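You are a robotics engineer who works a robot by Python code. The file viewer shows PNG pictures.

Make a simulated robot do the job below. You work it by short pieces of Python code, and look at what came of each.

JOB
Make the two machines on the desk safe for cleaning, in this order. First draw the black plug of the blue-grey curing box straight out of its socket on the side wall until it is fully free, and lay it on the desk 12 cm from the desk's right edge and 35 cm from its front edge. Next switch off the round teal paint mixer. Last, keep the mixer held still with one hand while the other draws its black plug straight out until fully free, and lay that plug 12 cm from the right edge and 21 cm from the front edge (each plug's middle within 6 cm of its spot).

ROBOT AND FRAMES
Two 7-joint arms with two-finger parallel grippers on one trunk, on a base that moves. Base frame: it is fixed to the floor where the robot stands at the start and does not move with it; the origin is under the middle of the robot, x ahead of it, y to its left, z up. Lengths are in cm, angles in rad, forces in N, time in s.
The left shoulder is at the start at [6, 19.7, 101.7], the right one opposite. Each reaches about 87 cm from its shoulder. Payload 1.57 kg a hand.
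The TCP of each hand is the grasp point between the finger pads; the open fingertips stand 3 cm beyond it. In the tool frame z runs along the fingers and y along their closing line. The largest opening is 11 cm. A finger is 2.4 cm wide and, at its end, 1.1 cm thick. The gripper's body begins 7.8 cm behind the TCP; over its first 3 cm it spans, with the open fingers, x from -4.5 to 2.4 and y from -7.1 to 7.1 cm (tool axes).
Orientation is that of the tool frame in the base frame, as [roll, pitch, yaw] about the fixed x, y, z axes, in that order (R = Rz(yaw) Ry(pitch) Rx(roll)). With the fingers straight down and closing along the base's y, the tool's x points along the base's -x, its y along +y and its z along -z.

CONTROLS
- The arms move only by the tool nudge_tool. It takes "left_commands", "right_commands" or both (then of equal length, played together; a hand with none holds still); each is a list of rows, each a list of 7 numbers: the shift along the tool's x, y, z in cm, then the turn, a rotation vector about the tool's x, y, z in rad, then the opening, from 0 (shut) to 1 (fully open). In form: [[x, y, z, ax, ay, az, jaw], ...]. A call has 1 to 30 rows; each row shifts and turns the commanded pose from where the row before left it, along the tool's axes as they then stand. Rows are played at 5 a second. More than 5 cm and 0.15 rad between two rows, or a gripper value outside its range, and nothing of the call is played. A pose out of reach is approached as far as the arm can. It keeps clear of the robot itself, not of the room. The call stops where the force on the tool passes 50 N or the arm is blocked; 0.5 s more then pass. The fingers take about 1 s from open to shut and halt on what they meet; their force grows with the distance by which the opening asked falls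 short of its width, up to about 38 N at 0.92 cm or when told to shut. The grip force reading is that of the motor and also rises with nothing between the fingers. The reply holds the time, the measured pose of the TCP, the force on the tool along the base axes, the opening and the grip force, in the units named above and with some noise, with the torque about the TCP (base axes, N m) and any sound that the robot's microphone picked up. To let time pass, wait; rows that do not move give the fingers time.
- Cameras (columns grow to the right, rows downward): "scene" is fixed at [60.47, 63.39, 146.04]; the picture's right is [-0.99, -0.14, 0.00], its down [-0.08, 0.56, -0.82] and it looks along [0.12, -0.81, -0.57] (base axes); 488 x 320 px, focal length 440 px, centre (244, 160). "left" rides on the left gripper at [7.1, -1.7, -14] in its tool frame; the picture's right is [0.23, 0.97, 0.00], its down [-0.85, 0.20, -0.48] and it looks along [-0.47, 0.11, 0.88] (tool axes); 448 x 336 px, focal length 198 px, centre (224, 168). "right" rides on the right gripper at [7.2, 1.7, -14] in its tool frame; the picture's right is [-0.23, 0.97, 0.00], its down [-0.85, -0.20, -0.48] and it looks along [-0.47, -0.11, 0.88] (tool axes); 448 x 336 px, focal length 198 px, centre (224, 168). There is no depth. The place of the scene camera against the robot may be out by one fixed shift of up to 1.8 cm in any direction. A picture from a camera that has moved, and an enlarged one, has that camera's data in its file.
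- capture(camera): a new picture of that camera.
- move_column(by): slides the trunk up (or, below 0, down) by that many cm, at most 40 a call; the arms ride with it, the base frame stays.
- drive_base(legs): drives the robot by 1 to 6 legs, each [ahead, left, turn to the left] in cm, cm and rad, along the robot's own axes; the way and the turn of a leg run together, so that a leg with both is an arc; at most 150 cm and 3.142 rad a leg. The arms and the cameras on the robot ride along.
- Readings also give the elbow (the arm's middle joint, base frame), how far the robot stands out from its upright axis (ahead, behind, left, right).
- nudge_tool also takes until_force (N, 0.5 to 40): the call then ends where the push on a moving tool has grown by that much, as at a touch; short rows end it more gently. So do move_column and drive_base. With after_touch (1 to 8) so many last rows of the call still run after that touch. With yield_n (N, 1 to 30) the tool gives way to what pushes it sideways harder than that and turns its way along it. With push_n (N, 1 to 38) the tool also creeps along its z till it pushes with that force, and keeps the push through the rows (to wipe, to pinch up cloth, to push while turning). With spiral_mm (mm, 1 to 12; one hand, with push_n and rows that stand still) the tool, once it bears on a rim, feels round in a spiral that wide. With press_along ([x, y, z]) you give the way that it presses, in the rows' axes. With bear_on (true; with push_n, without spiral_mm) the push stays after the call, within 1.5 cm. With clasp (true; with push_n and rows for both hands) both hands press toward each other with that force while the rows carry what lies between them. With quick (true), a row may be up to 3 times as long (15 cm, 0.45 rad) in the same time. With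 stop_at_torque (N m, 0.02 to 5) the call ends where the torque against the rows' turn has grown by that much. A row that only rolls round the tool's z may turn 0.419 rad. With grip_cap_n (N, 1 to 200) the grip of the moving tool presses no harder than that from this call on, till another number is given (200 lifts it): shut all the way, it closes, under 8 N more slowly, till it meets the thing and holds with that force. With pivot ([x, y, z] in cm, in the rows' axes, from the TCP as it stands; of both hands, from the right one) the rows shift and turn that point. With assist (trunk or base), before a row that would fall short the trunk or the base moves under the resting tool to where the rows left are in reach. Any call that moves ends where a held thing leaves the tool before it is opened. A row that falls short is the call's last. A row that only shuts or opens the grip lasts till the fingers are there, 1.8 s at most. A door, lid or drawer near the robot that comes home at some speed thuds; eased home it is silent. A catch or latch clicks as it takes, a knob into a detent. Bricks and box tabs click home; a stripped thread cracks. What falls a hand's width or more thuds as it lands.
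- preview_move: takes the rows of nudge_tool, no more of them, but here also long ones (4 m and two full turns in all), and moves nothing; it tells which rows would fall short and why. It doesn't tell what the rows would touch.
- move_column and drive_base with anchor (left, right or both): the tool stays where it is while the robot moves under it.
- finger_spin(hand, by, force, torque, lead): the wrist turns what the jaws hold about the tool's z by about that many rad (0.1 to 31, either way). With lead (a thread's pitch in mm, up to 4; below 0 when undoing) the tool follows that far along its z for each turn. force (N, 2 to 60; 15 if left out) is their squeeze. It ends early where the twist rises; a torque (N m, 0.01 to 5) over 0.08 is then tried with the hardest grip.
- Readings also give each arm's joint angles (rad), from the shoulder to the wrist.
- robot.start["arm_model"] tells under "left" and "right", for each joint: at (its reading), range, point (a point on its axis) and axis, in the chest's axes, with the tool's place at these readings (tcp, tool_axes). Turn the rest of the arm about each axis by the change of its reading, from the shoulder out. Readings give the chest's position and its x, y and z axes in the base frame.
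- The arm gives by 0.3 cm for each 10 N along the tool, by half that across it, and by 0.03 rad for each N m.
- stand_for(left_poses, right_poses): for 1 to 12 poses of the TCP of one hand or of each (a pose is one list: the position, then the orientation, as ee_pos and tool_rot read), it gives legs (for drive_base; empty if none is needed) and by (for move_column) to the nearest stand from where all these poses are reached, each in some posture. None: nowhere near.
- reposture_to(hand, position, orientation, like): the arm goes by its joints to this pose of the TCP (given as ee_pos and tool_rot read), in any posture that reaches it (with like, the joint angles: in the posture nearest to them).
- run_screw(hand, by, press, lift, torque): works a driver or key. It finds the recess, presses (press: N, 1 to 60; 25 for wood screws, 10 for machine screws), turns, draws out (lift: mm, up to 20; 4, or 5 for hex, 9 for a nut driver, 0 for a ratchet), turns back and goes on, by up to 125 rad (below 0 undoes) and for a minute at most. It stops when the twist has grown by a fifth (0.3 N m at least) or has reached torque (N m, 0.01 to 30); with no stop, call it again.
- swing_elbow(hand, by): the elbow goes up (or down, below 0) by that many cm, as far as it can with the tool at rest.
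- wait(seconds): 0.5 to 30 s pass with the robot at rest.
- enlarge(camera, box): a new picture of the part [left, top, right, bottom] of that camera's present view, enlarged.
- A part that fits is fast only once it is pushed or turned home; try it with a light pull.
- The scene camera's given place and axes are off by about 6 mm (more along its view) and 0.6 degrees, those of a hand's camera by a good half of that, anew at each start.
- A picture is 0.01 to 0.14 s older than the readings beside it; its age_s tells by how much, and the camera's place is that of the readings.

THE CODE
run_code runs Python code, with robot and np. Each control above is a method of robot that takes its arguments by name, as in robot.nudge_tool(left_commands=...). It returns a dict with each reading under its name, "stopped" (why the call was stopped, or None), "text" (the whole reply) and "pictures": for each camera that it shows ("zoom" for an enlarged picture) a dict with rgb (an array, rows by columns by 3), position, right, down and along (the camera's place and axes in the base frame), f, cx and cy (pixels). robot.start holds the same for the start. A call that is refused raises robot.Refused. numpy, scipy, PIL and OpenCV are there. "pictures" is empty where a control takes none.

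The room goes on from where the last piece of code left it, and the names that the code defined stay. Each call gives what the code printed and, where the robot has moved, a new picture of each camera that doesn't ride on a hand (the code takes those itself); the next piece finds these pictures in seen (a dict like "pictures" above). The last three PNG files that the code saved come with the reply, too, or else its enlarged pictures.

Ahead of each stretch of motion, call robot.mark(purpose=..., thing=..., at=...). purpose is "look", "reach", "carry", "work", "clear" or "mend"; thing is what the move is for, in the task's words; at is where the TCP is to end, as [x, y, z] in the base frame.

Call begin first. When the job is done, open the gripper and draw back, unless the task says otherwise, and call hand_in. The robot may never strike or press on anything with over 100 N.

Request:
begin()

```text
The code runs in /workdir/runs/start0.
clock: 0.0
left_ee_pos: [56.59, 22.86, 113.67]
left_tool_rot: [-3.141, -0.002, -3.14]
left_ft_force: [0.7, -0.6, 0.3]
left_moment: [-0.01, 0.04, -0.01]
left_opening: 11.01
left_grip_force: 0.0
left_joint angles: [0.073, 0.759, 0.047, 0.375, -0.037, 2.005, -0.054]
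left_elbow: [29.69, 21.43, 121.75]
right_ee_pos: [41.15, -17.95, 111.51]
right_tool_rot: [-3.141, -0.002, 3.141]
right_ft_force: [0.9, 0.1, 0.8]
right_moment: [0.01, -0.02, 0.02]
right_opening: 10.99
right_grip_force: 0.1
right_joint angles: [-0.002, 0.017, 0.049, 1.562, 0.0, 1.562, 0.051]
right_elbow: [9.86, -19.46, 132.66]
trunk travel left (down, up): [-51.2, 47.8]
robot x, y, heading: [-0.01, -0.03, 0.0]
stands out: [61.2, 32.3, 30.9, 30.5]
chest position: [0.15, 0.13, 101.66]
chest axes: [[1.0, 0.0, -0.0022], [0.0, 1.0, -0.0002], [0.0022, 0.0002, 1.0]]
at 0 s; pictures: scene
```

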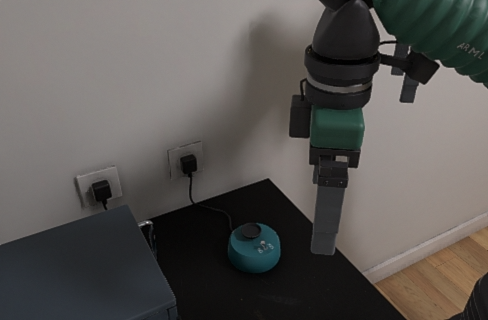

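```python
import os, json
from PIL import Image
print(robot.start.keys())
print(robot.start['text'])
print(robot.start['arm_model'])
def save(p,name,scale=1):
    im=Image.fromarray(p['rgb'])
    if scale!=1: im=im.resize((im.width*scale,im.height*scale),Image.LANCZOS)
    im.save(name)
L0=robot.capture(camera='left')['pictures']['left']
R0=robot.capture(camera='right')['pictures']['right']
S0=robot.capture(camera='scene')['pictures']['scene']
save(L0,'L0.png',2);save(R0,'R0.png',2);save(S0,'S0.png',2)
for p in (L0,R0,S0): print({k:v for k,v in p.items() if k!='rgb'})
```

```text
dict_keys(['stopped', 'text', 'clock', 'left_ee_pos', 'left_tool_rot', 'left_ft_force', 'left_moment', 'left_opening', 'left_grip_force', 'left_joint angles', 'left_elbow', 'right_ee_pos', 'right_tool_rot', 'right_ft_force', 'right_moment', 'right_opening', 'right_grip_force', 'right_joint angles', 'right_elbow', 'trunk travel left (down, up)', 'robot x, y, heading', 'stands out', 'chest position', 'chest axes', 'pictures', 'arm_model'])
clock: 0.0
left_ee_pos: [56.59, 22.86, 113.67]
left_tool_rot: [-3.141, -0.002, -3.14]
left_ft_force: [0.7, -0.6, 0.3]
left_moment: [-0.01, 0.04, -0.01]
left_opening: 11.01
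left_grip_force: 0.0
left_joint angles: [0.073, 0.759, 0.047, 0.375, -0.037, 2.005, -0.054]
left_elbow: [29.69, 21.43, 121.75]
right_ee_pos: [41.15, -17.95, 111.51]
right_tool_rot: [-3.141, -0.002, 3.141]
right_ft_force: [0.9, 0.1, 0.8]
right_moment: [0.01, -0.02, 0.02]
right_opening: 10.99
right_grip_force: 0.1
right_joint angles: [-0.002, 0.017, 0.049, 1.562, 0.0, 1.562, 0.051]
right_elbow: [9.86, -19.46, 132.66]
trunk travel left (down, up): [-51.2, 47.8]
robot x, y, heading: [-0.01, -0.03, 0.0]
stands out: [61.2, 32.3, 30.9, 30.5]
chest position: [0.15, 0.13, 101.66]
chest axes: [[1.0, 0.0, -0.0022], [0.0, 1.0, -0.0002], [0.0022, 0.0002, 1.0]]
{'left': {'at': [0.07383, 0.75992, 0.0473, 0.37559, -0.03595, 2.00521, -0.05463], 'range': [[-2.25147, 2.25147], [-0.31416, 2.70526], [-2.56563, 2.56563], [0.03491, 2.56563], [-2.86234, 2.86234], [-2.00713, 2.00713], [-3.00197, 3.00197]], 'point': [[5.8, 19.7, -9.89], [5.77, 19.7, 0.11], [12.16, 20.17, 6.88], [29.64, 21.3, 20.24], [37.09, 21.83, 27.65], [56.12, 22.88, 36.57], [56.14, 22.88, 29.57]], 'axis': [[-0.0022, -0.0002, 1.0], [-0.0737, 0.9973, 0.0], [-0.6854, -0.0507, -0.7264], [-0.0394, 0.9987, -0.0325], [-0.9044, -0.0495, -0.4239], [-0.0547, 0.9985, 0.0], [-0.0034, -0.0002, 1.0]], 'slides': [False, False, False, False, False, False, False], 'tcp': [56.2, 22.88, 12.27], 'tool_axes': [[-1.0, -0.0001, -0.0034], [-0.0001, 1.0, 0.0002], [0.0034, 0.0002, -1.0]]}, 'right': {'at': [-0.00192, 0.01728, 0.04922, 1.56137, -0.00035, 1.56172, 0.05096], 'range': [[-2.25147, 2.25147], [-0.31416, 2.70526], [-2.56563, 2.56563], [0.03491, 2.56563], [-2.86234, 2.86234], [-2.00713, 2.00713], [-3.00197, 3.00197]], 'point': [[5.8, -19.73, -9.89], [5.77, -19.74, 0.11], [5.91, -19.74, 9.42], [9.79, -19.56, 31.11], [19.69, -19.05, 34.6], [40.7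, -17.98, 34.49], [40.73, -17.98, 27.49]], 'axis': [[0.0022, 0.0002, -1.0], [-0.0019, 1.0, 0.0002], [0.015, -0.0001, 0.9999], [-0.0511, 0.9987, 0.0009], [0.9987, 0.0511, -0.0056], [-0.0511, 0.9987, 0.0005], [0.0035, 0.0007, -1.0]], 'slides': [False, False, False, False, False, False, False], 'tcp': [40.79, -17.96, 10.19], 'tool_axes': [[-1.0, -0.0001, -0.0035], [-0.0001, 1.0, 0.0007], [0.0035, 0.0007, -1.0]]}}
{'position': array([ 49.7 ,  21.16, 127.46]), 'right': array([-2.269e-01,  9.739e-01,  6.000e-04]), 'down': array([0.8557, 0.1991, 0.4776]), 'along': array([ 0.4649,  0.1089, -0.8786]), 'f': 198.4, 'cx': 224.0, 'cy': 168.0, 'age_s': 0.094}
{'position': array([ 34.15, -16.29, 125.72]), 'right': array([ 2.283e-01,  9.736e-01, -4.000e-04]), 'down': array([ 0.8551, -0.2003,  0.4782]), 'along': array([ 0.4655, -0.1095, -0.8783]), 'f': 198.4, 'cx': 224.0, 'cy': 168.0, 'age_s': 0.096}
{'position': array([ 60.47,  63.39, 146.04]), 'right': array([-0.9894, -0.145 ,  0.    ]), 'down': array([-0.0823,  0.5617, -0.8232]), 'along': array([ 0.1194, -0.8145, -0.5677]), 'f': 439.6, 'cx': 244.0, 'cy': 160.0, 'age_s': 0.095}
at 0 s; pictures: L0.png, R0.png, S0.png
```

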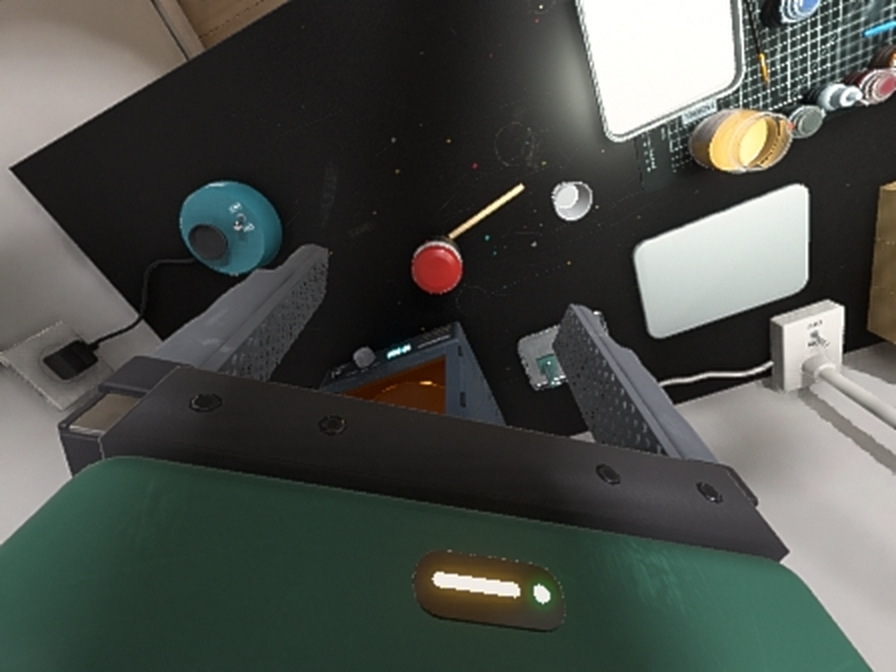

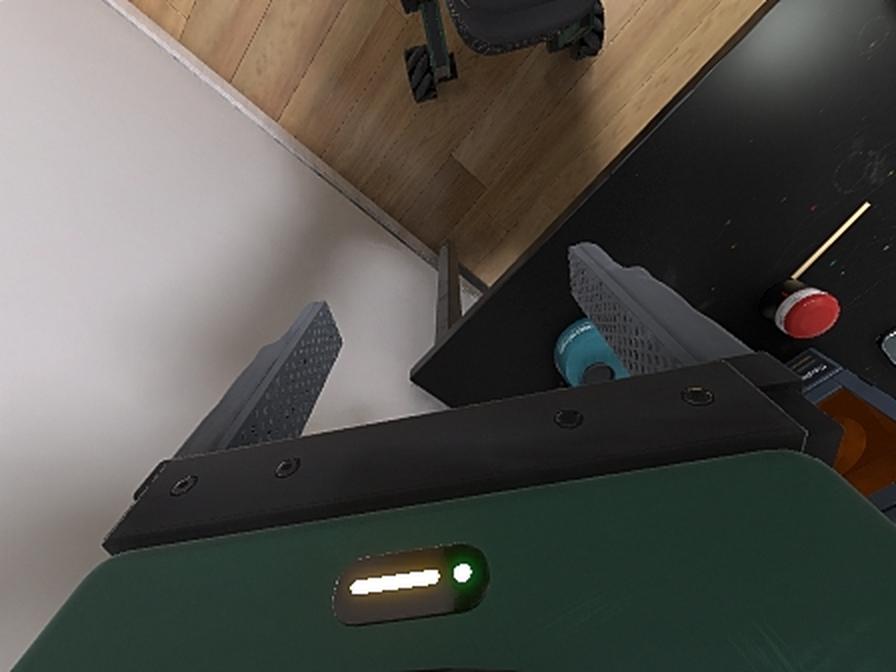

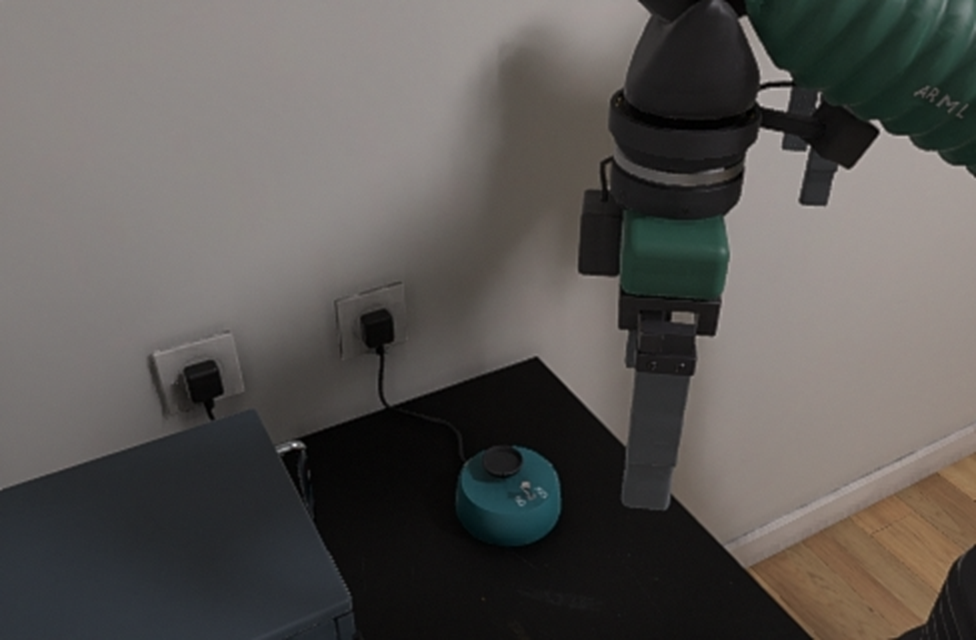

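```python
def zoom(cam,box,name=None):
    p=robot.enlarge(camera=cam,box=box)['pictures']['zoom']
    if name: save(p,name)
    return p
Z1=zoom('scene',[60,150,150,230],'Z1.png')
Z2=zoom('scene',[150,130,230,210],'Z2.png')
Z3=zoom('scene',[215,205,295,285],'Z3.png')
for p in (Z1,Z2,Z3): print({k:v for k,v in p.items() if k!='rgb'},p['rgb'].shape)
```

```text
{'position': array([ 60.47,  63.39, 146.04]), 'right': array([-0.9894, -0.145 ,  0.    ]), 'down': array([-0.0823,  0.5617, -0.8232]), 'along': array([ 0.1194, -0.8145, -0.5677]), 'f': 1758.4, 'cx': 800.0, 'cy': 40.0, 'age_s': 0.095} (320, 488, 3)
{'position': array([ 60.47,  63.39, 146.04]), 'right': array([-0.9894, -0.145 ,  0.    ]), 'down': array([-0.0823,  0.5617, -0.8232]), 'along': array([ 0.1194, -0.8145, -0.5677]), 'f': 1758.4, 'cx': 460.0, 'cy': 120.0, 'age_s': 0.095} (320, 488, 3)
{'position': array([ 60.47,  63.39, 146.04]), 'right': array([-0.9894, -0.145 ,  0.    ]), 'down': array([-0.0823,  0.5617, -0.8232]), 'along': array([ 0.1194, -0.8145, -0.5677]), 'f': 1758.4, 'cx': 200.0, 'cy': -180.0, 'age_s': 0.095} (320, 488, 3)
at 0 s; pictures: Z1.png, Z2.png, Z3.png
```

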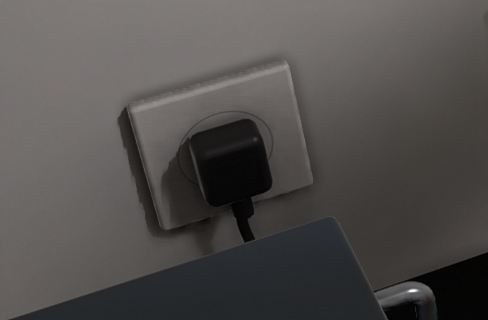

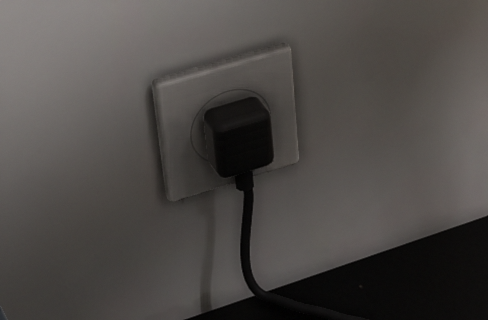

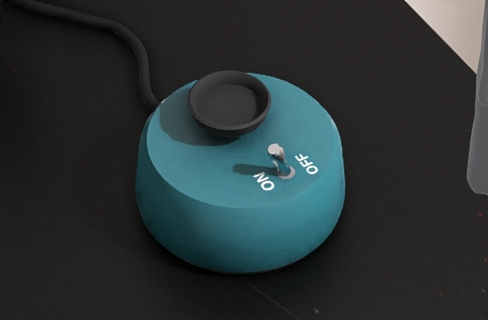

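```python
Z4=zoom('left',[80,80,150,145],'Z4.png')
Z5=zoom('left',[0,140,80,220],'Z5.png')
Z6=zoom('right',[260,145,330,205],'Z6.png')
for p in (Z4,Z5,Z6): print({k:v for k,v in p.items() if k!='rgb'},p['rgb'].shape)
```

```text
{'position': array([ 49.7 ,  21.16, 127.46]), 'right': array([-2.269e-01,  9.739e-01,  6.000e-04]), 'down': array([0.8557, 0.1991, 0.4776]), 'along': array([ 0.4649,  0.1089, -0.8786]), 'f': 1025.4, 'cx': 787.4, 'cy': 454.9, 'age_s': 0.094} (336, 448, 3)
{'position': array([ 49.7 ,  21.16, 127.46]), 'right': array([-2.269e-01,  9.739e-01,  6.000e-04]), 'down': array([0.8557, 0.1991, 0.4776]), 'along': array([ 0.4649,  0.1089, -0.8786]), 'f': 833.2, 'cx': 940.8, 'cy': 117.6, 'age_s': 0.094} (336, 448, 3)
{'position': array([ 34.15, -16.29, 125.72]), 'right': array([ 2.283e-01,  9.736e-01, -4.000e-04]), 'down': array([ 0.8551, -0.2003,  0.4782]), 'along': array([ 0.4655, -0.1095, -0.8783]), 'f': 1110.9, 'cx': -173.6, 'cy': 128.8, 'age_s': 0.096} (336, 448, 3)
at 0 s; pictures: Z4.png, Z5.png, Z6.png
```

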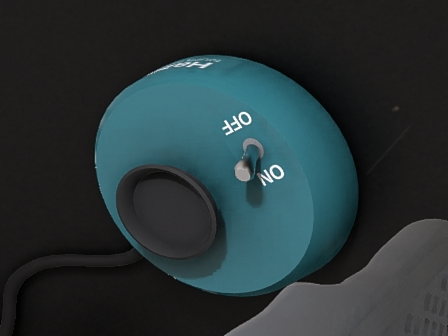

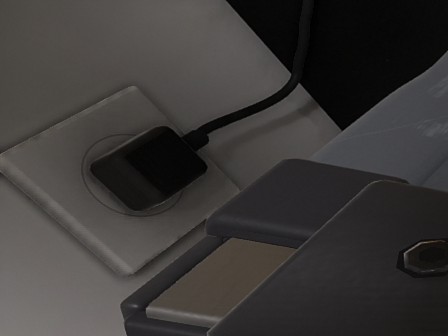

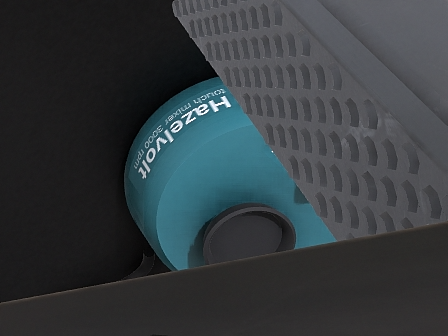

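```python
def ray(p,u,v):
    d=p['along']+p['right']*(u-p['cx'])/p['f']+p['down']*(v-p['cy'])/p['f']
    return np.array(p['position'],float),d/np.linalg.norm(d)
def tri(*obs):
    A=np.zeros((3,3));b=np.zeros(3);rs=[]
    for p,u,v in obs:
        o,d=ray(p,u,v);M=np.eye(3)-np.outer(d,d);A+=M;b+=M@o;rs.append((o,M))
    x=np.linalg.solve(A,b)
    return x,[round(float(np.linalg.norm(M@(x-o))),2) for o,M in rs]
def onz(p,u,v,z):
    o,d=ray(p,u,v);return o+d*(z-o[2])/d[2]
def onplane(p,u,v,p0,n):
    o,d=ray(p,u,v);return o+d*((np.array(p0)-o)@n)/(d@n)
def proj(p,x):
    r=np.array(x)-p['position'];z=r@p['along']
    return np.array([p['cx']+p['f']*(r@p['right'])/z,p['cy']+p['f']*(r@p['down'])/z])
np.set_printoptions(precision=2,suppress=True)
print('corner',tri((S0,268.7,178.6),(L0,5,83.7),(R0,205.7,188.5)))
print('switch tip',tri((Z3,274,149),(Z4,242,173)))
print('switch base',tri((Z3,284,173),(Z4,252.5,148.5)))
print('cup',tri((Z3,229,100),(Z4,166,211),(Z6,249,243)))
print('plate2 TR',tri((Z2,290,45),(Z5,-3,155)))
print('plate2 BR',tri((Z2,299,160),(Z5,135,86)))
print('plate2 TL',tri((Z2,153,83),(Z5,131,275)))
print('plate2 BL',tri((Z2,168,201),(Z5,243,193)))
print('plug2 cable',tri((Z2,245,190),(Z5,205,135)))
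print('plug2 face centre',tri((Z2,244,149),(Z5,166,160)))
print('red lid',tri((L0,218.5,135),(R0,406,158)))
print('stick end',tri((L0,261,93.5),(R0,433.5,102.5)))
Z7=zoom('left',[0,0,224,168],'Z7.png')
Z8=zoom('left',[130,110,280,220],'Z8.png')
Z9=zoom('scene',[60,160,300,320],'Z9.png')
```

```text
corner (array([ 67.03, -29.92,  75.12]), [0.66, 0.33, 0.34])
switch tip (array([65.77,  0.08, 81.94]), [0.29, 0.29])
switch base (array([65.25, -0.39, 79.83]), [0.29, 0.29])
cup (array([68.46, -3.5 , 81.46]), [0.39, 0.27, 0.12])
plate2 TR (array([ 82.99, -21.97,  90.43]), [0.43, 0.43])
plate2 BR (array([ 82.68, -21.29,  82.63]), [0.4, 0.4])
plate2 TL (array([ 89.8 , -16.75,  90.55]), [0.38, 0.38])
plate2 BL (array([ 89.53, -16.3 ,  82.5 ]), [0.38, 0.38])
plug2 cable (array([ 85.12, -17.54,  82.89]), [0.36, 0.36])
plug2 face centre (array([ 84.92, -17.33,  86.06]), [0.35, 0.35])
red lid (array([65.86, 23.55, 80.4 ]), [0.01, 0.01])
stick end (array([54.78, 31.8 , 75.12]), [0.08, 0.08])
at 0 s; pictures: Z7.png, Z8.png, Z9.png
```

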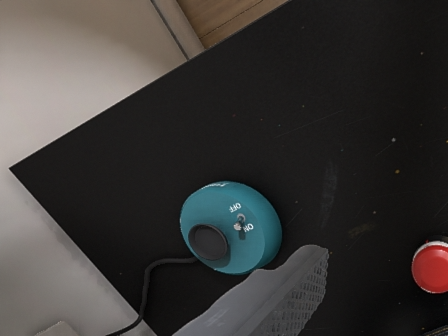

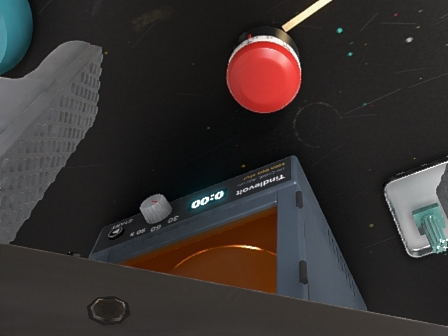

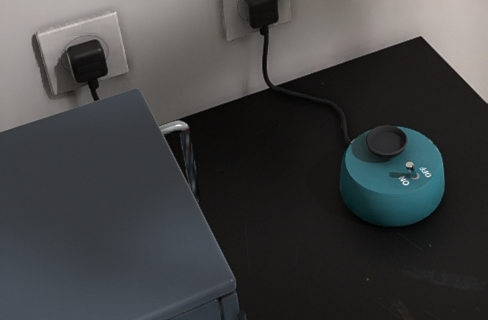

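```python
zd=75.0
for nm,p,pts in [('scene corner',S0,[(268.7,178.6)]),('scene right edge',S0,[(153,218),(200,202)]),('scene front edge',S0,[(407,320),(340,251)]),
  ('left corner',Z7,[(9.5,167.5)]),('left right edge',Z7,[(158,336)]),('left front edge',Z7,[(287,0),(150,82)]),
  ('right corner',R0,[(205.7,188.5)]),('right front edge',R0,[(390,0),(300,92)]),('right right edge',R0,[(225,203.5)])]:
    print(nm,[onz(p,u,v,zd) for u,v in pts])
print([ (k,Z9[k]) for k in ('f','cx','cy')])
```

```text
scene corner [array([ 67.58, -30.8 ,  75.  ])]
scene right edge [array([ 93.38, -11.23,  75.  ]), array([ 83.61, -18.64,  75.  ])]
scene front edge [array([37.75,  9.02, 75.  ]), array([49.53, -6.86, 75.  ])]
left corner [array([ 66.78, -29.85,  75.  ])]
left right edge [array([ 87.34, -14.83,  75.  ])]
left front edge [array([42.84,  2.56, 75.  ]), array([ 53.57, -12.05,  75.  ])]
right corner [array([ 66.75, -29.75,  75.  ])]
right front edge [array([31.48, 18.27, 75.  ]), array([44.92, -0.04, 75.  ])]
right right edge [array([ 73.8 , -25.28,  75.  ])]
[('f', 879.2), ('cx', 372.0), ('cy', 0.0)]
at 0 s; pictures: none, as the robot has not moved
```

```python
th=np.radians(36.3)
C=np.array([66.8,-29.8,0])
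RD=np.array([[np.cos(th),-np.sin(th),0],[np.sin(th),np.cos(th),0],[0,0,1]])
def toD(x): return RD.T@(np.array(x)-C)
def toB(d): return RD@np.array(d,float)+C
print('robot',toD([0,0,0]),'Rsh',toD([6,-19.7,101.7]),'Lsh',toD([6,19.7,101.7]))
print('hands',toD(robot.start['left_ee_pos']),toD(robot.start['right_ee_pos']))
for nm,o in dict(tip=((Z3,274,149),(Z4,242,173)),base=((Z3,284,173),(Z4,252.5,148.5)),cup=((Z3,229,100),(Z4,166,211),(Z6,249,243)),
   BR=((Z2,299,160),(Z5,135,86)),TL=((Z2,153,83),(Z5,131,275)),BL=((Z2,168,201),(Z5,243,193)),face=((Z2,244,149),(Z5,166,160)),red=((L0,218.5,135),(R0,406,158))).items():
    print(nm,toD(tri(*o)[0]))
n=RD[:,1]
for u,v in [(128,107),(288,62),(313,182),(162,230)]:
    print('plate1',toD(onplane(Z1,u,v,toB([0,-2.6,0]),n)))
print('plug1 face',toD(onplane(Z1,236,172,toB([0,-0.6,0]),n)))
print('box front bottom', toD(onz(Z8,297,155,75)),toD(onz(Z8,103,227,75)))
for z in (90,95,100,105):
    print(z,[toD(onz(Z9,u,v,z)) for u,v in [(139,89),(235,282),(0,132)]])
ZA=zoom('scene',[290,180,360,260],'ZA.png')
ZB=zoom('scene',[380,40,440,110],'ZB.png')
ZC=zoom('scene',[110,195,220,320],'ZC.png')
```

```text
robot [-36.19  63.56   0.  ] Rsh [-43.02  44.13 101.7 ] Lsh [-19.7   75.89 101.7 ]
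hands [ 22.95  48.48 113.67] [-13.66  24.74 111.51]
tip [16.86 24.7  81.94]
base [16.16 24.62 79.83]
cup [16.9  20.21 81.46]
BR [17.84 -2.54 82.63]
TL [26.26 -3.09 90.55]
BL [26.31 -2.57 82.5 ]
face [21.99 -0.68 86.06]
red [30.83 43.56 80.4 ]
plate1 [46.55 -2.6  91.04]
plate1 [38.15 -2.6  91.13]
plate1 [38.11 -2.6  82.77]
plate1 [46.52 -2.6  82.6 ]
plug1 face [42.25 -0.6  86.49]
box front bottom [40.97 42.45 75.  ] [40.74 20.39 75.  ]
90 [array([39.31,  9.94, 90.  ]), array([39.09, 35.77, 90.  ]), array([52.31,  9.93, 90.  ])]
95 [array([40.27, 16.08, 95.  ]), array([40.07, 39.62, 95.  ]), array([52.11, 16.08, 95.  ])]
100 [array([ 41.23,  22.23, 100.  ]), array([ 41.05,  43.46, 100.  ]), array([ 51.91,  22.23, 100.  ])]
105 [array([ 42.19,  28.38, 105.  ]), array([ 42.03,  47.3 , 105.  ]), array([ 51.71,  28.38, 105.  ])]
at 0 s; pictures: ZA.png, ZB.png, ZC.png
```

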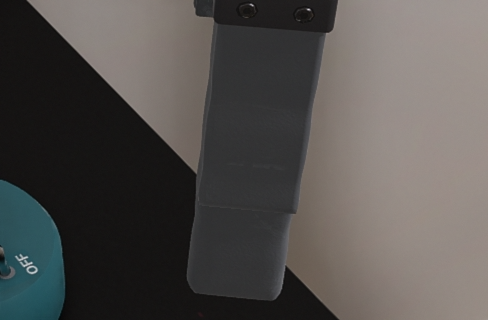

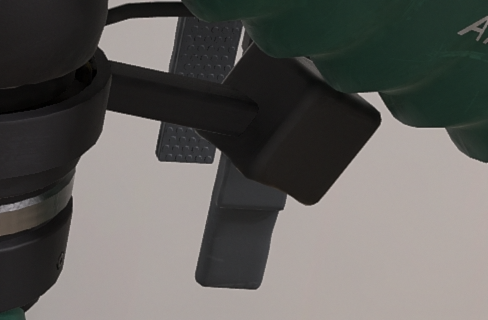

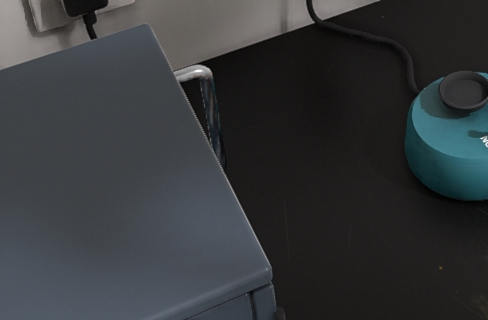

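```python
ZD=zoom('right',[180,0,330,70],'ZD.png')
ZE=zoom('right',[190,105,280,200],'ZE.png')
ZF=zoom('scene',[380,230,488,320],'ZF.png')
for p in (ZD,ZE,ZF): print([ (k,p[k]) for k in ('f','cx','cy')])
from scipy.spatial.transform import Rotation as Rot
def toolR(phi,camside=+1,yaw=0):
    # desk frame: tool z leans phi from straight down toward the wall (-Y); camside +1: camera away from the wall
    z=np.array([0,-np.sin(phi),-np.cos(phi)]);x=camside*np.array([0,np.cos(phi),-np.sin(phi)])
    y=np.cross(z,x)
    return RD@Rot.from_euler('z',yaw).as_matrix()@np.column_stack([x,y,z])
def pose(pd,R): return [float(a) for a in toB(pd)]+[float(a) for a in Rot.from_matrix(R).as_euler('xyz')]
for cs in (1,-1):
    R1=toolR(np.radians(35),cs)
    r=robot.stand_for(right_poses=[pose([42.3,0,87.5],R1),pose([42.3,5,87.5],R1),pose([35,13,79],R1)])
    print(cs,r['text'])
    r=robot.stand_for(left_poses=[pose([42.3,0,87.5],R1),pose([42.3,5,87.5],R1),pose([35,13,79],R1)])
    print('left',cs,r['text'])
```

```text
[('f', 592.5), ('cx', 131.4), ('cy', 501.8)]
[('f', 701.6), ('cx', 185.1), ('cy', 222.8)]
[('f', 1563.0), ('cx', -379.6), ('cy', -248.9)]
1 legs: [[22.5, 0.0, 0.0], [0.0, 0.0, 1.047]]
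by: 0.0
left 1 legs: [[22.5, 0.0, 0.0], [0.0, 0.0, -1.047]]
by: 0.0
-1 legs: [[22.5, 0.0, 0.0], [0.0, 0.0, 1.047]]
by: 0.0
left -1 legs: [[22.5, 0.0, 0.0], [0.0, 0.0, -1.047]]
by: 0.0
at 0 s; pictures: scene, ZD.png, ZE.png, ZF.png
```

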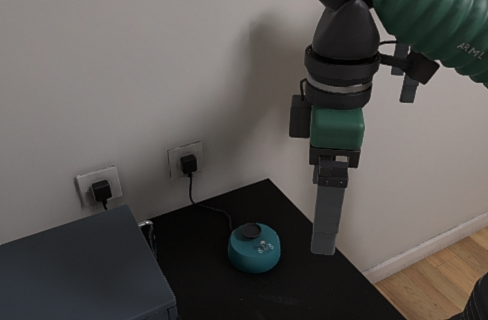

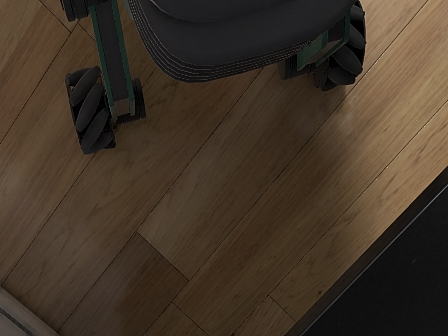

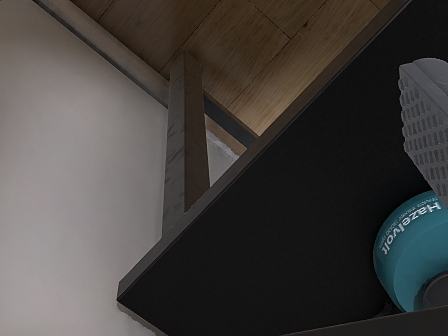

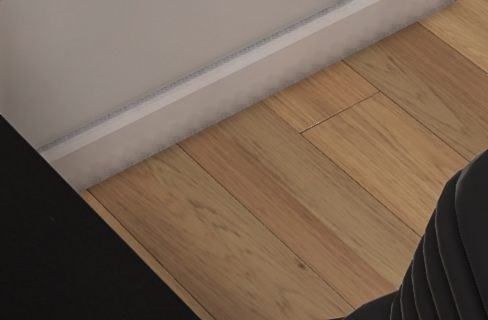

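```python
print('wheel R front',onz(ZD,98,152,7.5),'wheel L front',onz(ZD,338,88,7.5))
print('wheel R outer',onz(ZD,70,115,7.5),'wheel L outer',onz(ZD,366,40,7.5))
for z in (30,40,50,60,70):
    print(z,'knee',onz(ZD,183,81,z),onz(ZD,290,57,z),onz(ZD,345,15,z),onz(ZD,135,25,z))
for u,v in [(488,148),(445,187),(402,288),(340,320)]:
    print('scene knee',[onplane(ZF,u,v,[0,y,0],np.array([0,1.,0])) for y in (-12,0,12)])
print('leg foot',toD(onz(ZE,186,52,0)))
print('skirting',toD(onz(ZF,90,188,0)),toD(onz(ZF,455,2,0)))
print('left cam floor',toD(onz(Z7,200,20,0)),toD(onz(Z7,280,2,0)))
print('right cam floor',toD(onz(R0,385,2,0)),toD(onz(R0,300,88,0)))
ZG=zoom('left',[270,0,448,200],'ZG.png')
```

```text
wheel R front [ 28.83 -20.99   7.5 ] wheel L front [29.07 19.78  7.5 ]
wheel R outer [ 22.59 -24.2    7.5 ] wheel L outer [23.7  24.54  7.5 ]
30 knee [24.57 -7.05 30.  ] [25.23  7.03 30.  ] [22.5  14.28 30.  ] [ 17.38 -11.92  30.  ]
40 knee [25.57 -8.02 40.  ] [26.16  4.59 40.  ] [23.72 11.09 40.  ] [ 19.14 -12.38  40.  ]
50 knee [26.57 -8.98 50.  ] [27.09  2.16 50.  ] [24.93  7.89 50.  ] [ 20.89 -12.84  50.  ]
60 knee [27.57 -9.95 60.  ] [28.02 -0.28 60.  ] [26.15  4.7  60.  ] [ 22.64 -13.29  60.  ]
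70 knee [ 28.57 -10.91  70.  ] [28.96 -2.71 70.  ] [27.37  1.51 70.  ] [ 24.39 -13.75  70.  ]
scene knee [array([ 15.31, -12.  ,  68.21]), array([22.5,  0. , 80.6]), array([29.68, 12.  , 92.98])]
scene knee [array([ 16.78, -12.  ,  64.19]), array([23.74,  0.  , 77.22]), array([30.69, 12.  , 90.25])]
scene knee [array([ 16.63, -12.  ,  53.66]), array([23.61,  0.  , 68.36]), array([30.58, 12.  , 83.07])]
scene knee [array([ 19.69, -12.  ,  49.43]), array([26.18,  0.  , 64.81]), array([32.67, 12.  , 80.18])]
leg foot [3.47 4.88 0.  ]
skirting [-55.54  -2.8    0.  ] [-119.97   -3.84    0.  ]
left cam floor [-29.18   1.97  -0.  ] [-24.16  22.8    0.  ]
right cam floor [ 25.93 101.19   0.  ] [25.29 48.31  0.  ]
at 0 s; pictures: ZG.png
```

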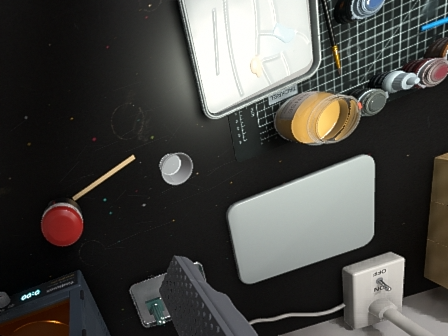

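```python
print('lamp base',toD(onz(L0,404,175,78)),'lid',toD(onz(L0,362,130,76)),'palette',toD(onz(L0,335,30,77)))
# mirror image of the light
x,e=tri((L0,290,32),(R0,410,18)); x[2]=150-x[2]; print('light',toD(x),e)
AM=robot.start['arm_model']
from scipy.optimize import least_squares
def fk(hand,q):
    m=AM[hand];R=np.eye(3);t=np.zeros(3);pts=[]
    for i in range(7):
        p=np.array(m['point'][i]);a=np.array(m['axis'][i]);a=a/np.linalg.norm(a)
        pts.append(R@p+t)
        Ri=Rot.from_rotvec(a*(q[i]-m['at'][i])).as_matrix()
        t=R@(p-Ri@p)+t;R=R@Ri
    return R@np.array(m['tcp'])+t,R@np.array(m['tool_axes']).T,np.array(pts)
def ik(hand,pc,Rc,q0,w=0.05):
    lo,hi=np.array(AM[hand]['range']).T
    def f(q):
        p,R,_=fk(hand,q)
        return np.r_[p-pc,30*Rot.from_matrix(R@Rc.T).as_rotvec(),w*(q-q0)]
    s=least_squares(f,np.clip(q0,lo+.02,hi-.02),bounds=(lo+.01,hi-.01))
    return s.x,np.linalg.norm(s.fun[:6])
def chest(bx,by,hd,dz=0):
    Rc=RD@Rot.from_euler('z',np.radians(hd)).as_matrix();return toB([bx,by,101.66+dz]),Rc
from scipy.spatial.transform import Slerp
def simpath(hand,q,stand,targets,n=8):
    c,Rc=chest(*stand) if len(stand)>2 else stand
    for pd,R in targets:
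        p0,R0_,_=fk(hand,q);p1=Rc.T@(toB(pd)-c);R1=Rc.T@R
        sl=Slerp([0,1],Rot.from_matrix([R0_,R1]));mx=0
        for s in np.linspace(0,1,n+1)[1:]:
            q,e=ik(hand,p0+(p1-p0)*s,sl(s).as_matrix(),q);mx=max(mx,e)
        _,_,pts=fk(hand,q)
        print(hand,pd,'q',q,'err %.2f'%mx,'elbow',toD(Rc@pts[3]+c),'wrist',toD(Rc@pts[5]+c))
    return q
qR=np.array(robot.start['right_joint angles']);qL=np.array(robot.start['left_joint angles'])
for st in [(-24,40,5),(-24,40,12)]:
  for cs in (1,-1):
    R1=toolR(np.radians(35),cs);print(st,cs)
    simpath('right',qR,st,[([40,8,97],R1),([42.3,0,87.5],R1),([42.3,5,87.5],R1),([35,13,79],R1),([22,0,87.5],R1),([21,13,79],R1)])
for cs in (1,-1):
    R2=toolR(np.radians(-50),cs)
    simpath('left',qL,(-24,40,8),[([16,28,86],R2),([15.3,22,80],R2)])
```

```text
lamp base [63.76 87.62 78.  ] lid [46.02 78.7  76.  ] palette [20.46 74.85 77.  ]
light [17.05 73.99 97.76] [0.7, 0.7]
(-24, 40, 5) 1
right [40, 8, 97] q [-0.07  0.86 -0.29  0.94 -0.4   1.36  1.62] err 0.00 elbow [  9.02  23.76 119.54] wrist [ 39.99  21.94 116.9 ]
right [42.3, 0, 87.5] q [ 0.09  1.07 -0.28  0.84 -0.39  1.19  1.58] err 0.00 elbow [ 12.35  19.78 113.67] wrist [ 42.29  13.94 107.4 ]
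right [42.3, 5, 87.5] q [-0.    1.05 -0.28  0.88 -0.39  1.22  1.65] err 0.00 elbow [ 12.1   22.35 114.22] wrist [ 42.29  18.94 107.4 ]
right [35, 13, 79] q [-0.23  0.96 -0.32  1.4  -0.43  0.94  1.97] err 0.00 elbow [  9.69  28.42 117.  ] wrist [34.99 26.94 98.9 ]
right [22, 0, 87.5] q [-0.15  0.48 -0.5   2.   -0.62  0.68  1.85] err 0.00 elbow [  0.47  23.25 127.89] wrist [ 21.99  13.94 107.4 ]
right [21, 13, 79] q [-0.44  0.67 -0.43  2.06 -0.58  0.66  2.23] err 0.00 elbow [  3.07  30.5  124.12] wrist [20.98 26.94 98.91]
(-24, 40, 5) -1
right [40, 8, 97] q [ 0.1   0.85  0.06  0.94 -0.66  1.43 -1.42] err 0.00 elbow [  9.02  20.82 119.78] wrist [ 40.    21.94 116.9 ]
right [42.3, 0, 87.5] q [ 0.22  1.06  0.04  0.84 -0.68  1.25 -1.46] err 0.00 elbow [ 12.03  17.15 113.93] wrist [ 42.3   13.94 107.4 ]
right [42.3, 5, 87.5] q [ 0.14  1.04  0.04  0.88 -0.68  1.28 -1.38] err 0.00 elbow [ 11.99  19.53 114.49] wrist [ 42.3   18.94 107.4 ]
right [35, 13, 79] q [-0.02  0.93  0.01  1.4  -0.74  1.04 -0.99] err 0.00 elbow [ 10.28  23.82 117.57] wrist [35.   26.94 98.9 ]
right [22, 0, 87.5] q [ 0.18  0.44 -0.1   2.   -0.85  0.79 -1.12] err 0.00 elbow [ -0.38  18.93 128.46] wrist [ 22.    13.94 107.4 ]
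right [21, 13, 79] q [-0.1   0.62 -0.04  2.06 -0.88  0.79 -0.67] err 0.00 elbow [  4.09  24.7  124.95] wrist [21.   26.94 98.91]
(-24, 40, 12) 1
right [40, 8, 97] q [ 0.03  0.76 -0.32  1.12 -0.41  1.28  1.63] err 0.00 elbow [  9.41  24.97 121.96] wrist [ 39.99  21.94 116.9 ]
right [42.3, 0, 87.5] q [ 0.19  0.98 -0.32  1.04 -0.39  1.09  1.59] err 0.00 elbow [ 13.37  21.2  116.38] wrist [ 42.29  13.94 107.4 ]
right [42.3, 5, 87.5] q [ 0.1   0.96 -0.32  1.07 -0.39  1.12  1.67] err 0.00 elbow [ 13.03  23.74 116.91] wrist [ 42.29  18.94 107.4 ]
right [35, 13, 79] q [-0.14  0.9  -0.36  1.53 -0.44  0.86  1.99] err 0.00 elbow [ 10.97  29.67 118.53] wrist [34.99 26.94 98.9 ]
right [22, 0, 87.5] q [-0.05  0.44 -0.56  2.08 -0.65  0.63  1.86] err 0.00 elbow [  1.62  24.2  128.6 ] wrist [ 21.99  13.94 107.4 ]
right [21, 13, 79] q [-0.35  0.64 -0.48  2.15 -0.6   0.59  2.26] err 0.00 elbow [  4.43  31.71 124.84] wrist [20.98 26.94 98.91]
(-24, 40, 12) -1
right [40, 8, 97] q [ 0.22  0.74  0.02  1.12 -0.64  1.34 -1.4 ] err 0.00 elbow [  9.34  21.76 122.28] wrist [ 40.    21.94 116.9 ]
right [42.3, 0, 87.5] q [ 0.34  0.96 -0.01  1.03 -0.66  1.15 -1.43] err 0.00 elbow [ 12.91  18.16 116.78] wrist [ 42.3   13.94 107.4 ]
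right [42.3, 5, 87.5] q [ 0.26  0.94 -0.    1.07 -0.66  1.19 -1.35] err 0.00 elbow [ 12.83  20.52 117.32] wrist [ 42.3   18.94 107.4 ]
right [35, 13, 79] q [ 0.08  0.87 -0.04  1.53 -0.73  0.96 -0.97] err 0.00 elbow [ 11.48  25.08 119.22] wrist [35.   26.94 98.9 ]
right [22, 0, 87.5] q [ 0.28  0.39 -0.17  2.08 -0.86  0.73 -1.12] err 0.00 elbow [  0.67  20.25 129.19] wrist [ 22.    13.94 107.4 ]
right [21, 13, 79] q [-0.02  0.58 -0.1   2.15 -0.9   0.73 -0.65] err 0.00 elbow [  5.31  26.08 125.79] wrist [21.   26.94 98.91]
left [16, 28, 86] q [-1.21  1.39 -0.61  0.45 -0.01  2.   -0.84] err 0.80 elbow [ -4.39  34.   104.63] wrist [ 15.37  10.09 101.77]
left [15.3, 22, 80] q [-1.21  1.54 -0.52  0.26 -0.01  2.   -0.72] err 4.49 elbow [-4.65 33.76 99.77] wrist [12.    7.58 97.01]
left [16, 28, 86] q [-1.21  1.39 -0.62  0.45 -0.    2.    2.3 ] err 0.80 elbow [ -4.4   33.99 104.63] wrist [ 15.36  10.08 101.77]
left [15.3, 22, 80] q [-1.21  1.54 -0.52  0.26 -0.01  2.    2.42] err 4.49 elbow [-4.65 33.75 99.77] wrist [12.    7.57 97.  ]
at 0 s; pictures: none, as the robot has not moved
```

```python
def Rof(r,h): return Rot.from_euler('xyz',r[h+'_tool_rot']).as_matrix()
def Pof(r,h): return np.array(r[h+'_ee_pos'],float)
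st0=robot.start
for h,Z in (('left',ZA),('right',ZB)):
    for y in (5.5,6.6,-5.5):
        print(h,y,[proj(Z,Pof(st0,h)+Rof(st0,h)@np.array([x,y,3])) for x in (-1.2,1.2)])
ZH=zoom('scene',[260,0,460,190])
save(ZH,'ZH.png',2)
print([ (k,ZH[k]) for k in ('f','cx','cy')])
print('cam',proj(ZH,L0['position'])*2)
for z in (0,-7.8,-10.8,-14,-17.3,-24.3): print(z,proj(ZH,Pof(st0,'left')+Rof(st0,'left')@np.array([0,0,z]))*2)
for h,Z in (('left',L0),('right',R0)):
    for y in (5.5,-5.5):
        print(h,y,[proj(Z,Pof(st0,h)+Rof(st0,h)@np.array([x,y,3]))*2 for x in (-1.2,1.2)])
```

```text
left 5.5 [array([202.02, 271.98]), array([290.7 , 281.09])]
left 6.6 [array([201.5 , 301.58]), array([291.86, 311.04])]
left -5.5 [array([206.35,  26.92]), array([281.11,  33.37])]
right 5.5 [array([203.52, 295.04]), array([265.28, 298.97])]
right 6.6 [array([207.53, 307.73]), array([270.01, 311.75])]
right -5.5 [array([167.74, 182.04]), array([223.22, 185.21])]
[('f', 740.4), ('cx', 77.1), ('cy', 269.5)]
cam [723.32 283.29]
0 [436.72 661.15]
-7.8 [463.12 468.33]
-10.8 [474.67 384.01]
-14 [487.99 286.7 ]
-17.3 [502.97 177.34]
-24.3 [539.74 -91.19]
left 5.5 [array([554.32, 342.62]), array([572.68, 298.22])]
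left -5.5 [array([326.39, 295.44]), array([331.01, 244.81])]
right 5.5 [array([568.32, 293.32]), array([563.61, 243.8 ])]
right -5.5 [array([345.41, 340.21]), array([327.55, 296.7 ])]
at 0 s; pictures: ZH.png
```

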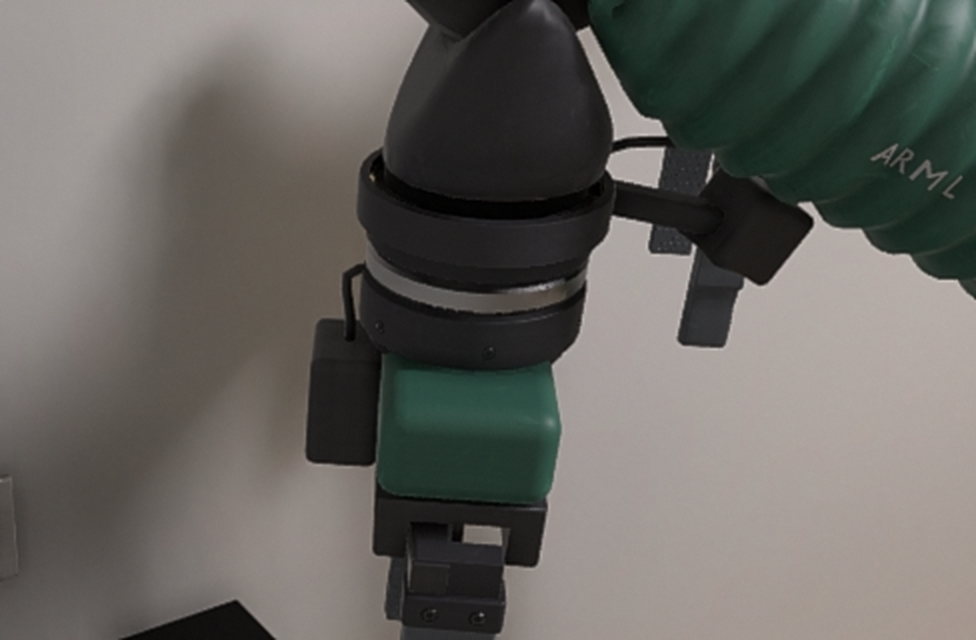

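```python
RL0=Rof(st0,'left')
for cs in (1,-1):
    simpath('left',qL,(-24,40,5),[(list(toD(Pof(st0,'left')).round(1)),RL0),([13,27,88],toolR(np.radians(35),cs)),([15.3,24,81],toolR(np.radians(50),cs))])
def arc_leg(frm,to):
    d=Rot.from_euler('z',-frm[2]).as_matrix()[:2,:2]@(np.array(to[:2])-np.array(frm[:2]));t=to[2]-frm[2]
    V=np.array([[np.sin(t),-(1-np.cos(t))],[1-np.cos(t),np.sin(t)]])/t
    v=np.linalg.solve(V,d);return [float(v[0]),float(v[1]),float(t)]
g=toB([-24,40,0]);leg=arc_leg([0,0,0],[g[0],g[1],th+np.radians(5)]);print(g,leg)
```

```text
left [np.float64(22.9), np.float64(48.5), np.float64(113.7)] q [-0.2   0.38  0.24  1.04 -0.09  1.74 -0.31] err 0.00 elbow [ -5.54  57.67 129.4 ] wrist [ 22.95  48.49 138.  ]
left [13, 27, 88] q [-0.03  0.49  0.7   2.03  0.51  0.44 -1.48] err 0.00 elbow [ -2.8   58.88 127.87] wrist [ 13.01  40.94 107.9 ]
left [15.3, 24, 81] q [ 0.21  1.02  0.95  1.99  0.51  0.16 -1.84] err 0.00 elbow [  7.23  65.4  116.26] wrist [15.31 42.62 96.62]
left [np.float64(22.9), np.float64(48.5), np.float64(113.7)] q [-0.2   0.38  0.24  1.04 -0.09  1.74 -0.31] err 0.00 elbow [ -5.54  57.67 129.4 ] wrist [ 22.95  48.49 138.  ]
left [13, 27, 88] q [-0.44  0.41  0.2   2.03  0.9   0.57  1.35] err 0.00 elbow [ -5.77  54.13 128.97] wrist [ 13.    40.94 107.91]
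left [15.3, 24, 81] q [-0.17  0.77  0.45  1.99  1.43  0.5   0.61] err 0.00 elbow [  3.64  56.51 121.94] wrist [15.3  42.62 96.62]
[ 23.78 -11.77   0.  ] [18.496189837998134, -19.82659069280764, 0.7208209810736581]
at 0 s; pictures: none, as the robot has not moved
```

```python
robot.mark(purpose='reach',thing='black plug of the curing box',at=[float(a) for a in toB([18.5,25.7,111.5])])
r=robot.drive_base(legs=[leg],anchor='left')
print(r['text'])
def rep(r):
    print('stopped',r['stopped'],'t',r['clock'])
    for h in ('left','right'):
        R=RD.T@Rof(r,h)
        print(h,'D',toD(Pof(r,h)),'z',R[:,2],'y',R[:,1],'F',RD.T@np.array(r[h+'_ft_force']),'M',RD.T@np.array(r[h+'_moment']),'open',r[h+'_opening'],r[h+'_grip_force'],'elbow',toD(r[h+'_elbow']),'q',np.array(r[h+'_joint angles']))
rep(r)
b=r['robot x, y, heading'];print('base',toD([b[0],b[1],0]),np.degrees(b[2]-th))
def cap(c,name=None,s=2):
    p=robot.capture(camera=c)['pictures'][c]
    if name: save(p,name,s)
    return p
R1p=cap('right','R1.png');L1p=cap('left','L1.png')
```

```text
clock: 6.4
left_ee_pos: [56.32, 23.05, 113.52]
left_tool_rot: [3.139, -0.004, -3.135]
left_ft_force: [-1.2, 0.1, -0.4]
left_moment: [-0.02, -0.02, 0.0]
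left_opening: 11.01
left_grip_force: 0.1
left_joint angles: [-0.215, 0.361, 0.216, 1.054, -0.08, 1.733, -0.316]
left_elbow: [27.95, 13.2, 129.32]
right_ee_pos: [66.41, 2.17, 111.58]
right_tool_rot: [3.141, -0.002, -2.414]
right_ft_force: [-0.5, 0.2, 0.7]
right_moment: [-0.01, -0.01, -0.02]
right_opening: 10.99
right_grip_force: 0.1
right_joint angles: [-0.002, 0.019, 0.049, 1.56, 0.0, 1.562, 0.051]
right_elbow: [43.9, -19.61, 132.7]
trunk travel left (down, up): [-51.2, 47.8]
robot x, y, heading: [23.68, -11.9, 0.726]
stands out: [53.2, 32.3, 30.9, 30.3]
chest position: [23.77, -11.71, 101.64]
chest axes: [[0.7465, 0.6653, -0.0017], [-0.6653, 0.7465, 0.0005], [0.0015, 0.0007, 1.0]]
stopped None t 6.4
left D [ 22.84  48.8  113.52] z [-0.  0. -1.] y [0.59 0.81 0.  ] F [-0.91  0.79 -0.4 ] M [-0.03 -0.    0.  ] open 11.01 0.1 elbow [ -5.85  57.65 129.32] q [-0.21  0.36  0.22  1.05 -0.08  1.73 -0.32]
right D [ 18.61  26.   111.58] z [-0.  0. -1.] y [-0.09  1.    0.  ] F [-0.28  0.46  0.7 ] M [-0.01 -0.   -0.02] open 10.99 0.1 elbow [-12.42  21.77 132.7 ] q [-0.    0.02  0.05  1.56  0.    1.56  0.05]
base [-24.15  39.95   0.  ] 5.296735926497765
at 6 s; pictures: scene, R1.png, L1.png
```

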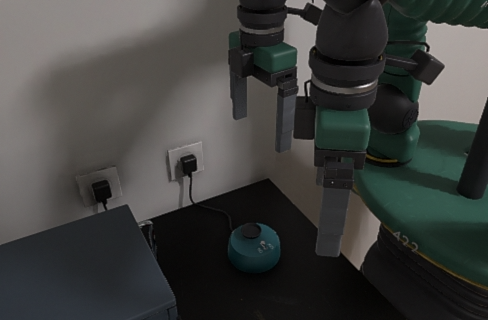

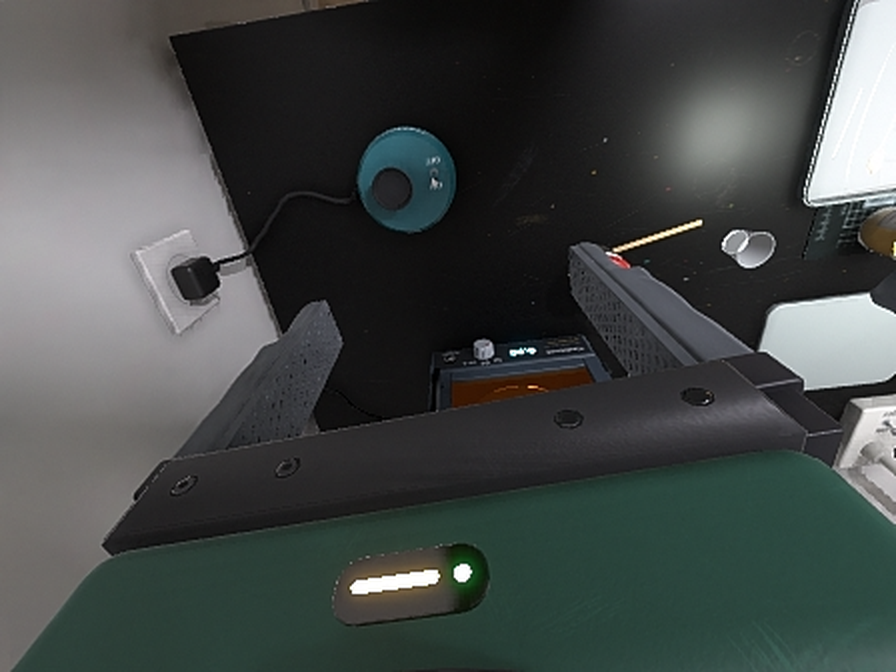

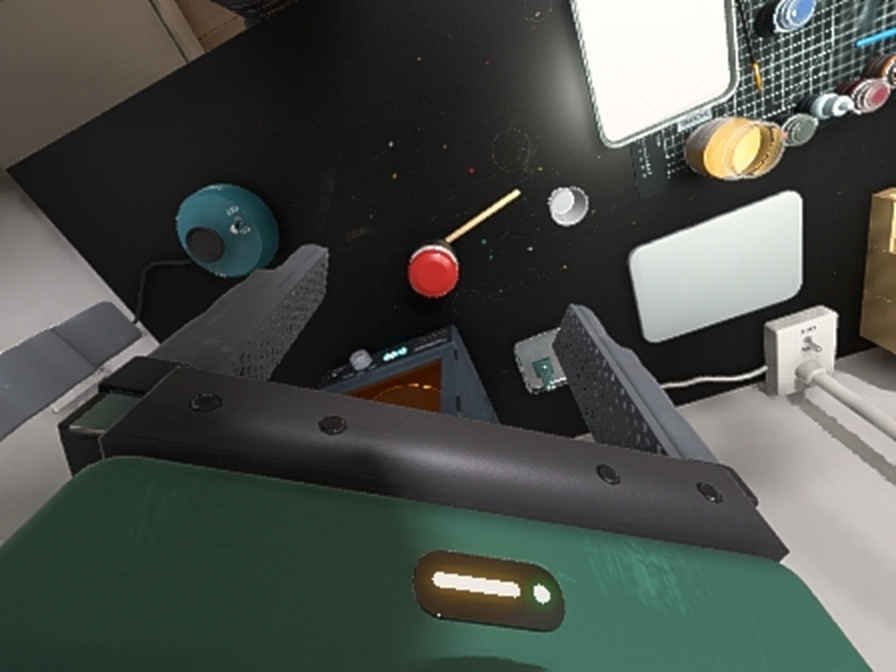

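```python
def gam(p,name,g=0.6,s=2):
    im=Image.fromarray((255*(p['rgb']/255.)**g).astype(np.uint8));im=im.resize((im.width*s,im.height*s),Image.LANCZOS);im.save(name)
A1=zoom('right',[170,58,240,122]);gam(A1,'A1.png',0.8)
A2=zoom('right',[55,110,135,172]);gam(A2,'A2.png')
A3=zoom('right',[140,130,310,230]);gam(A3,'A3.png',0.5)
S1=cap('scene')
```

```text
at 6 s; pictures: A1.png, A2.png, A3.png
```

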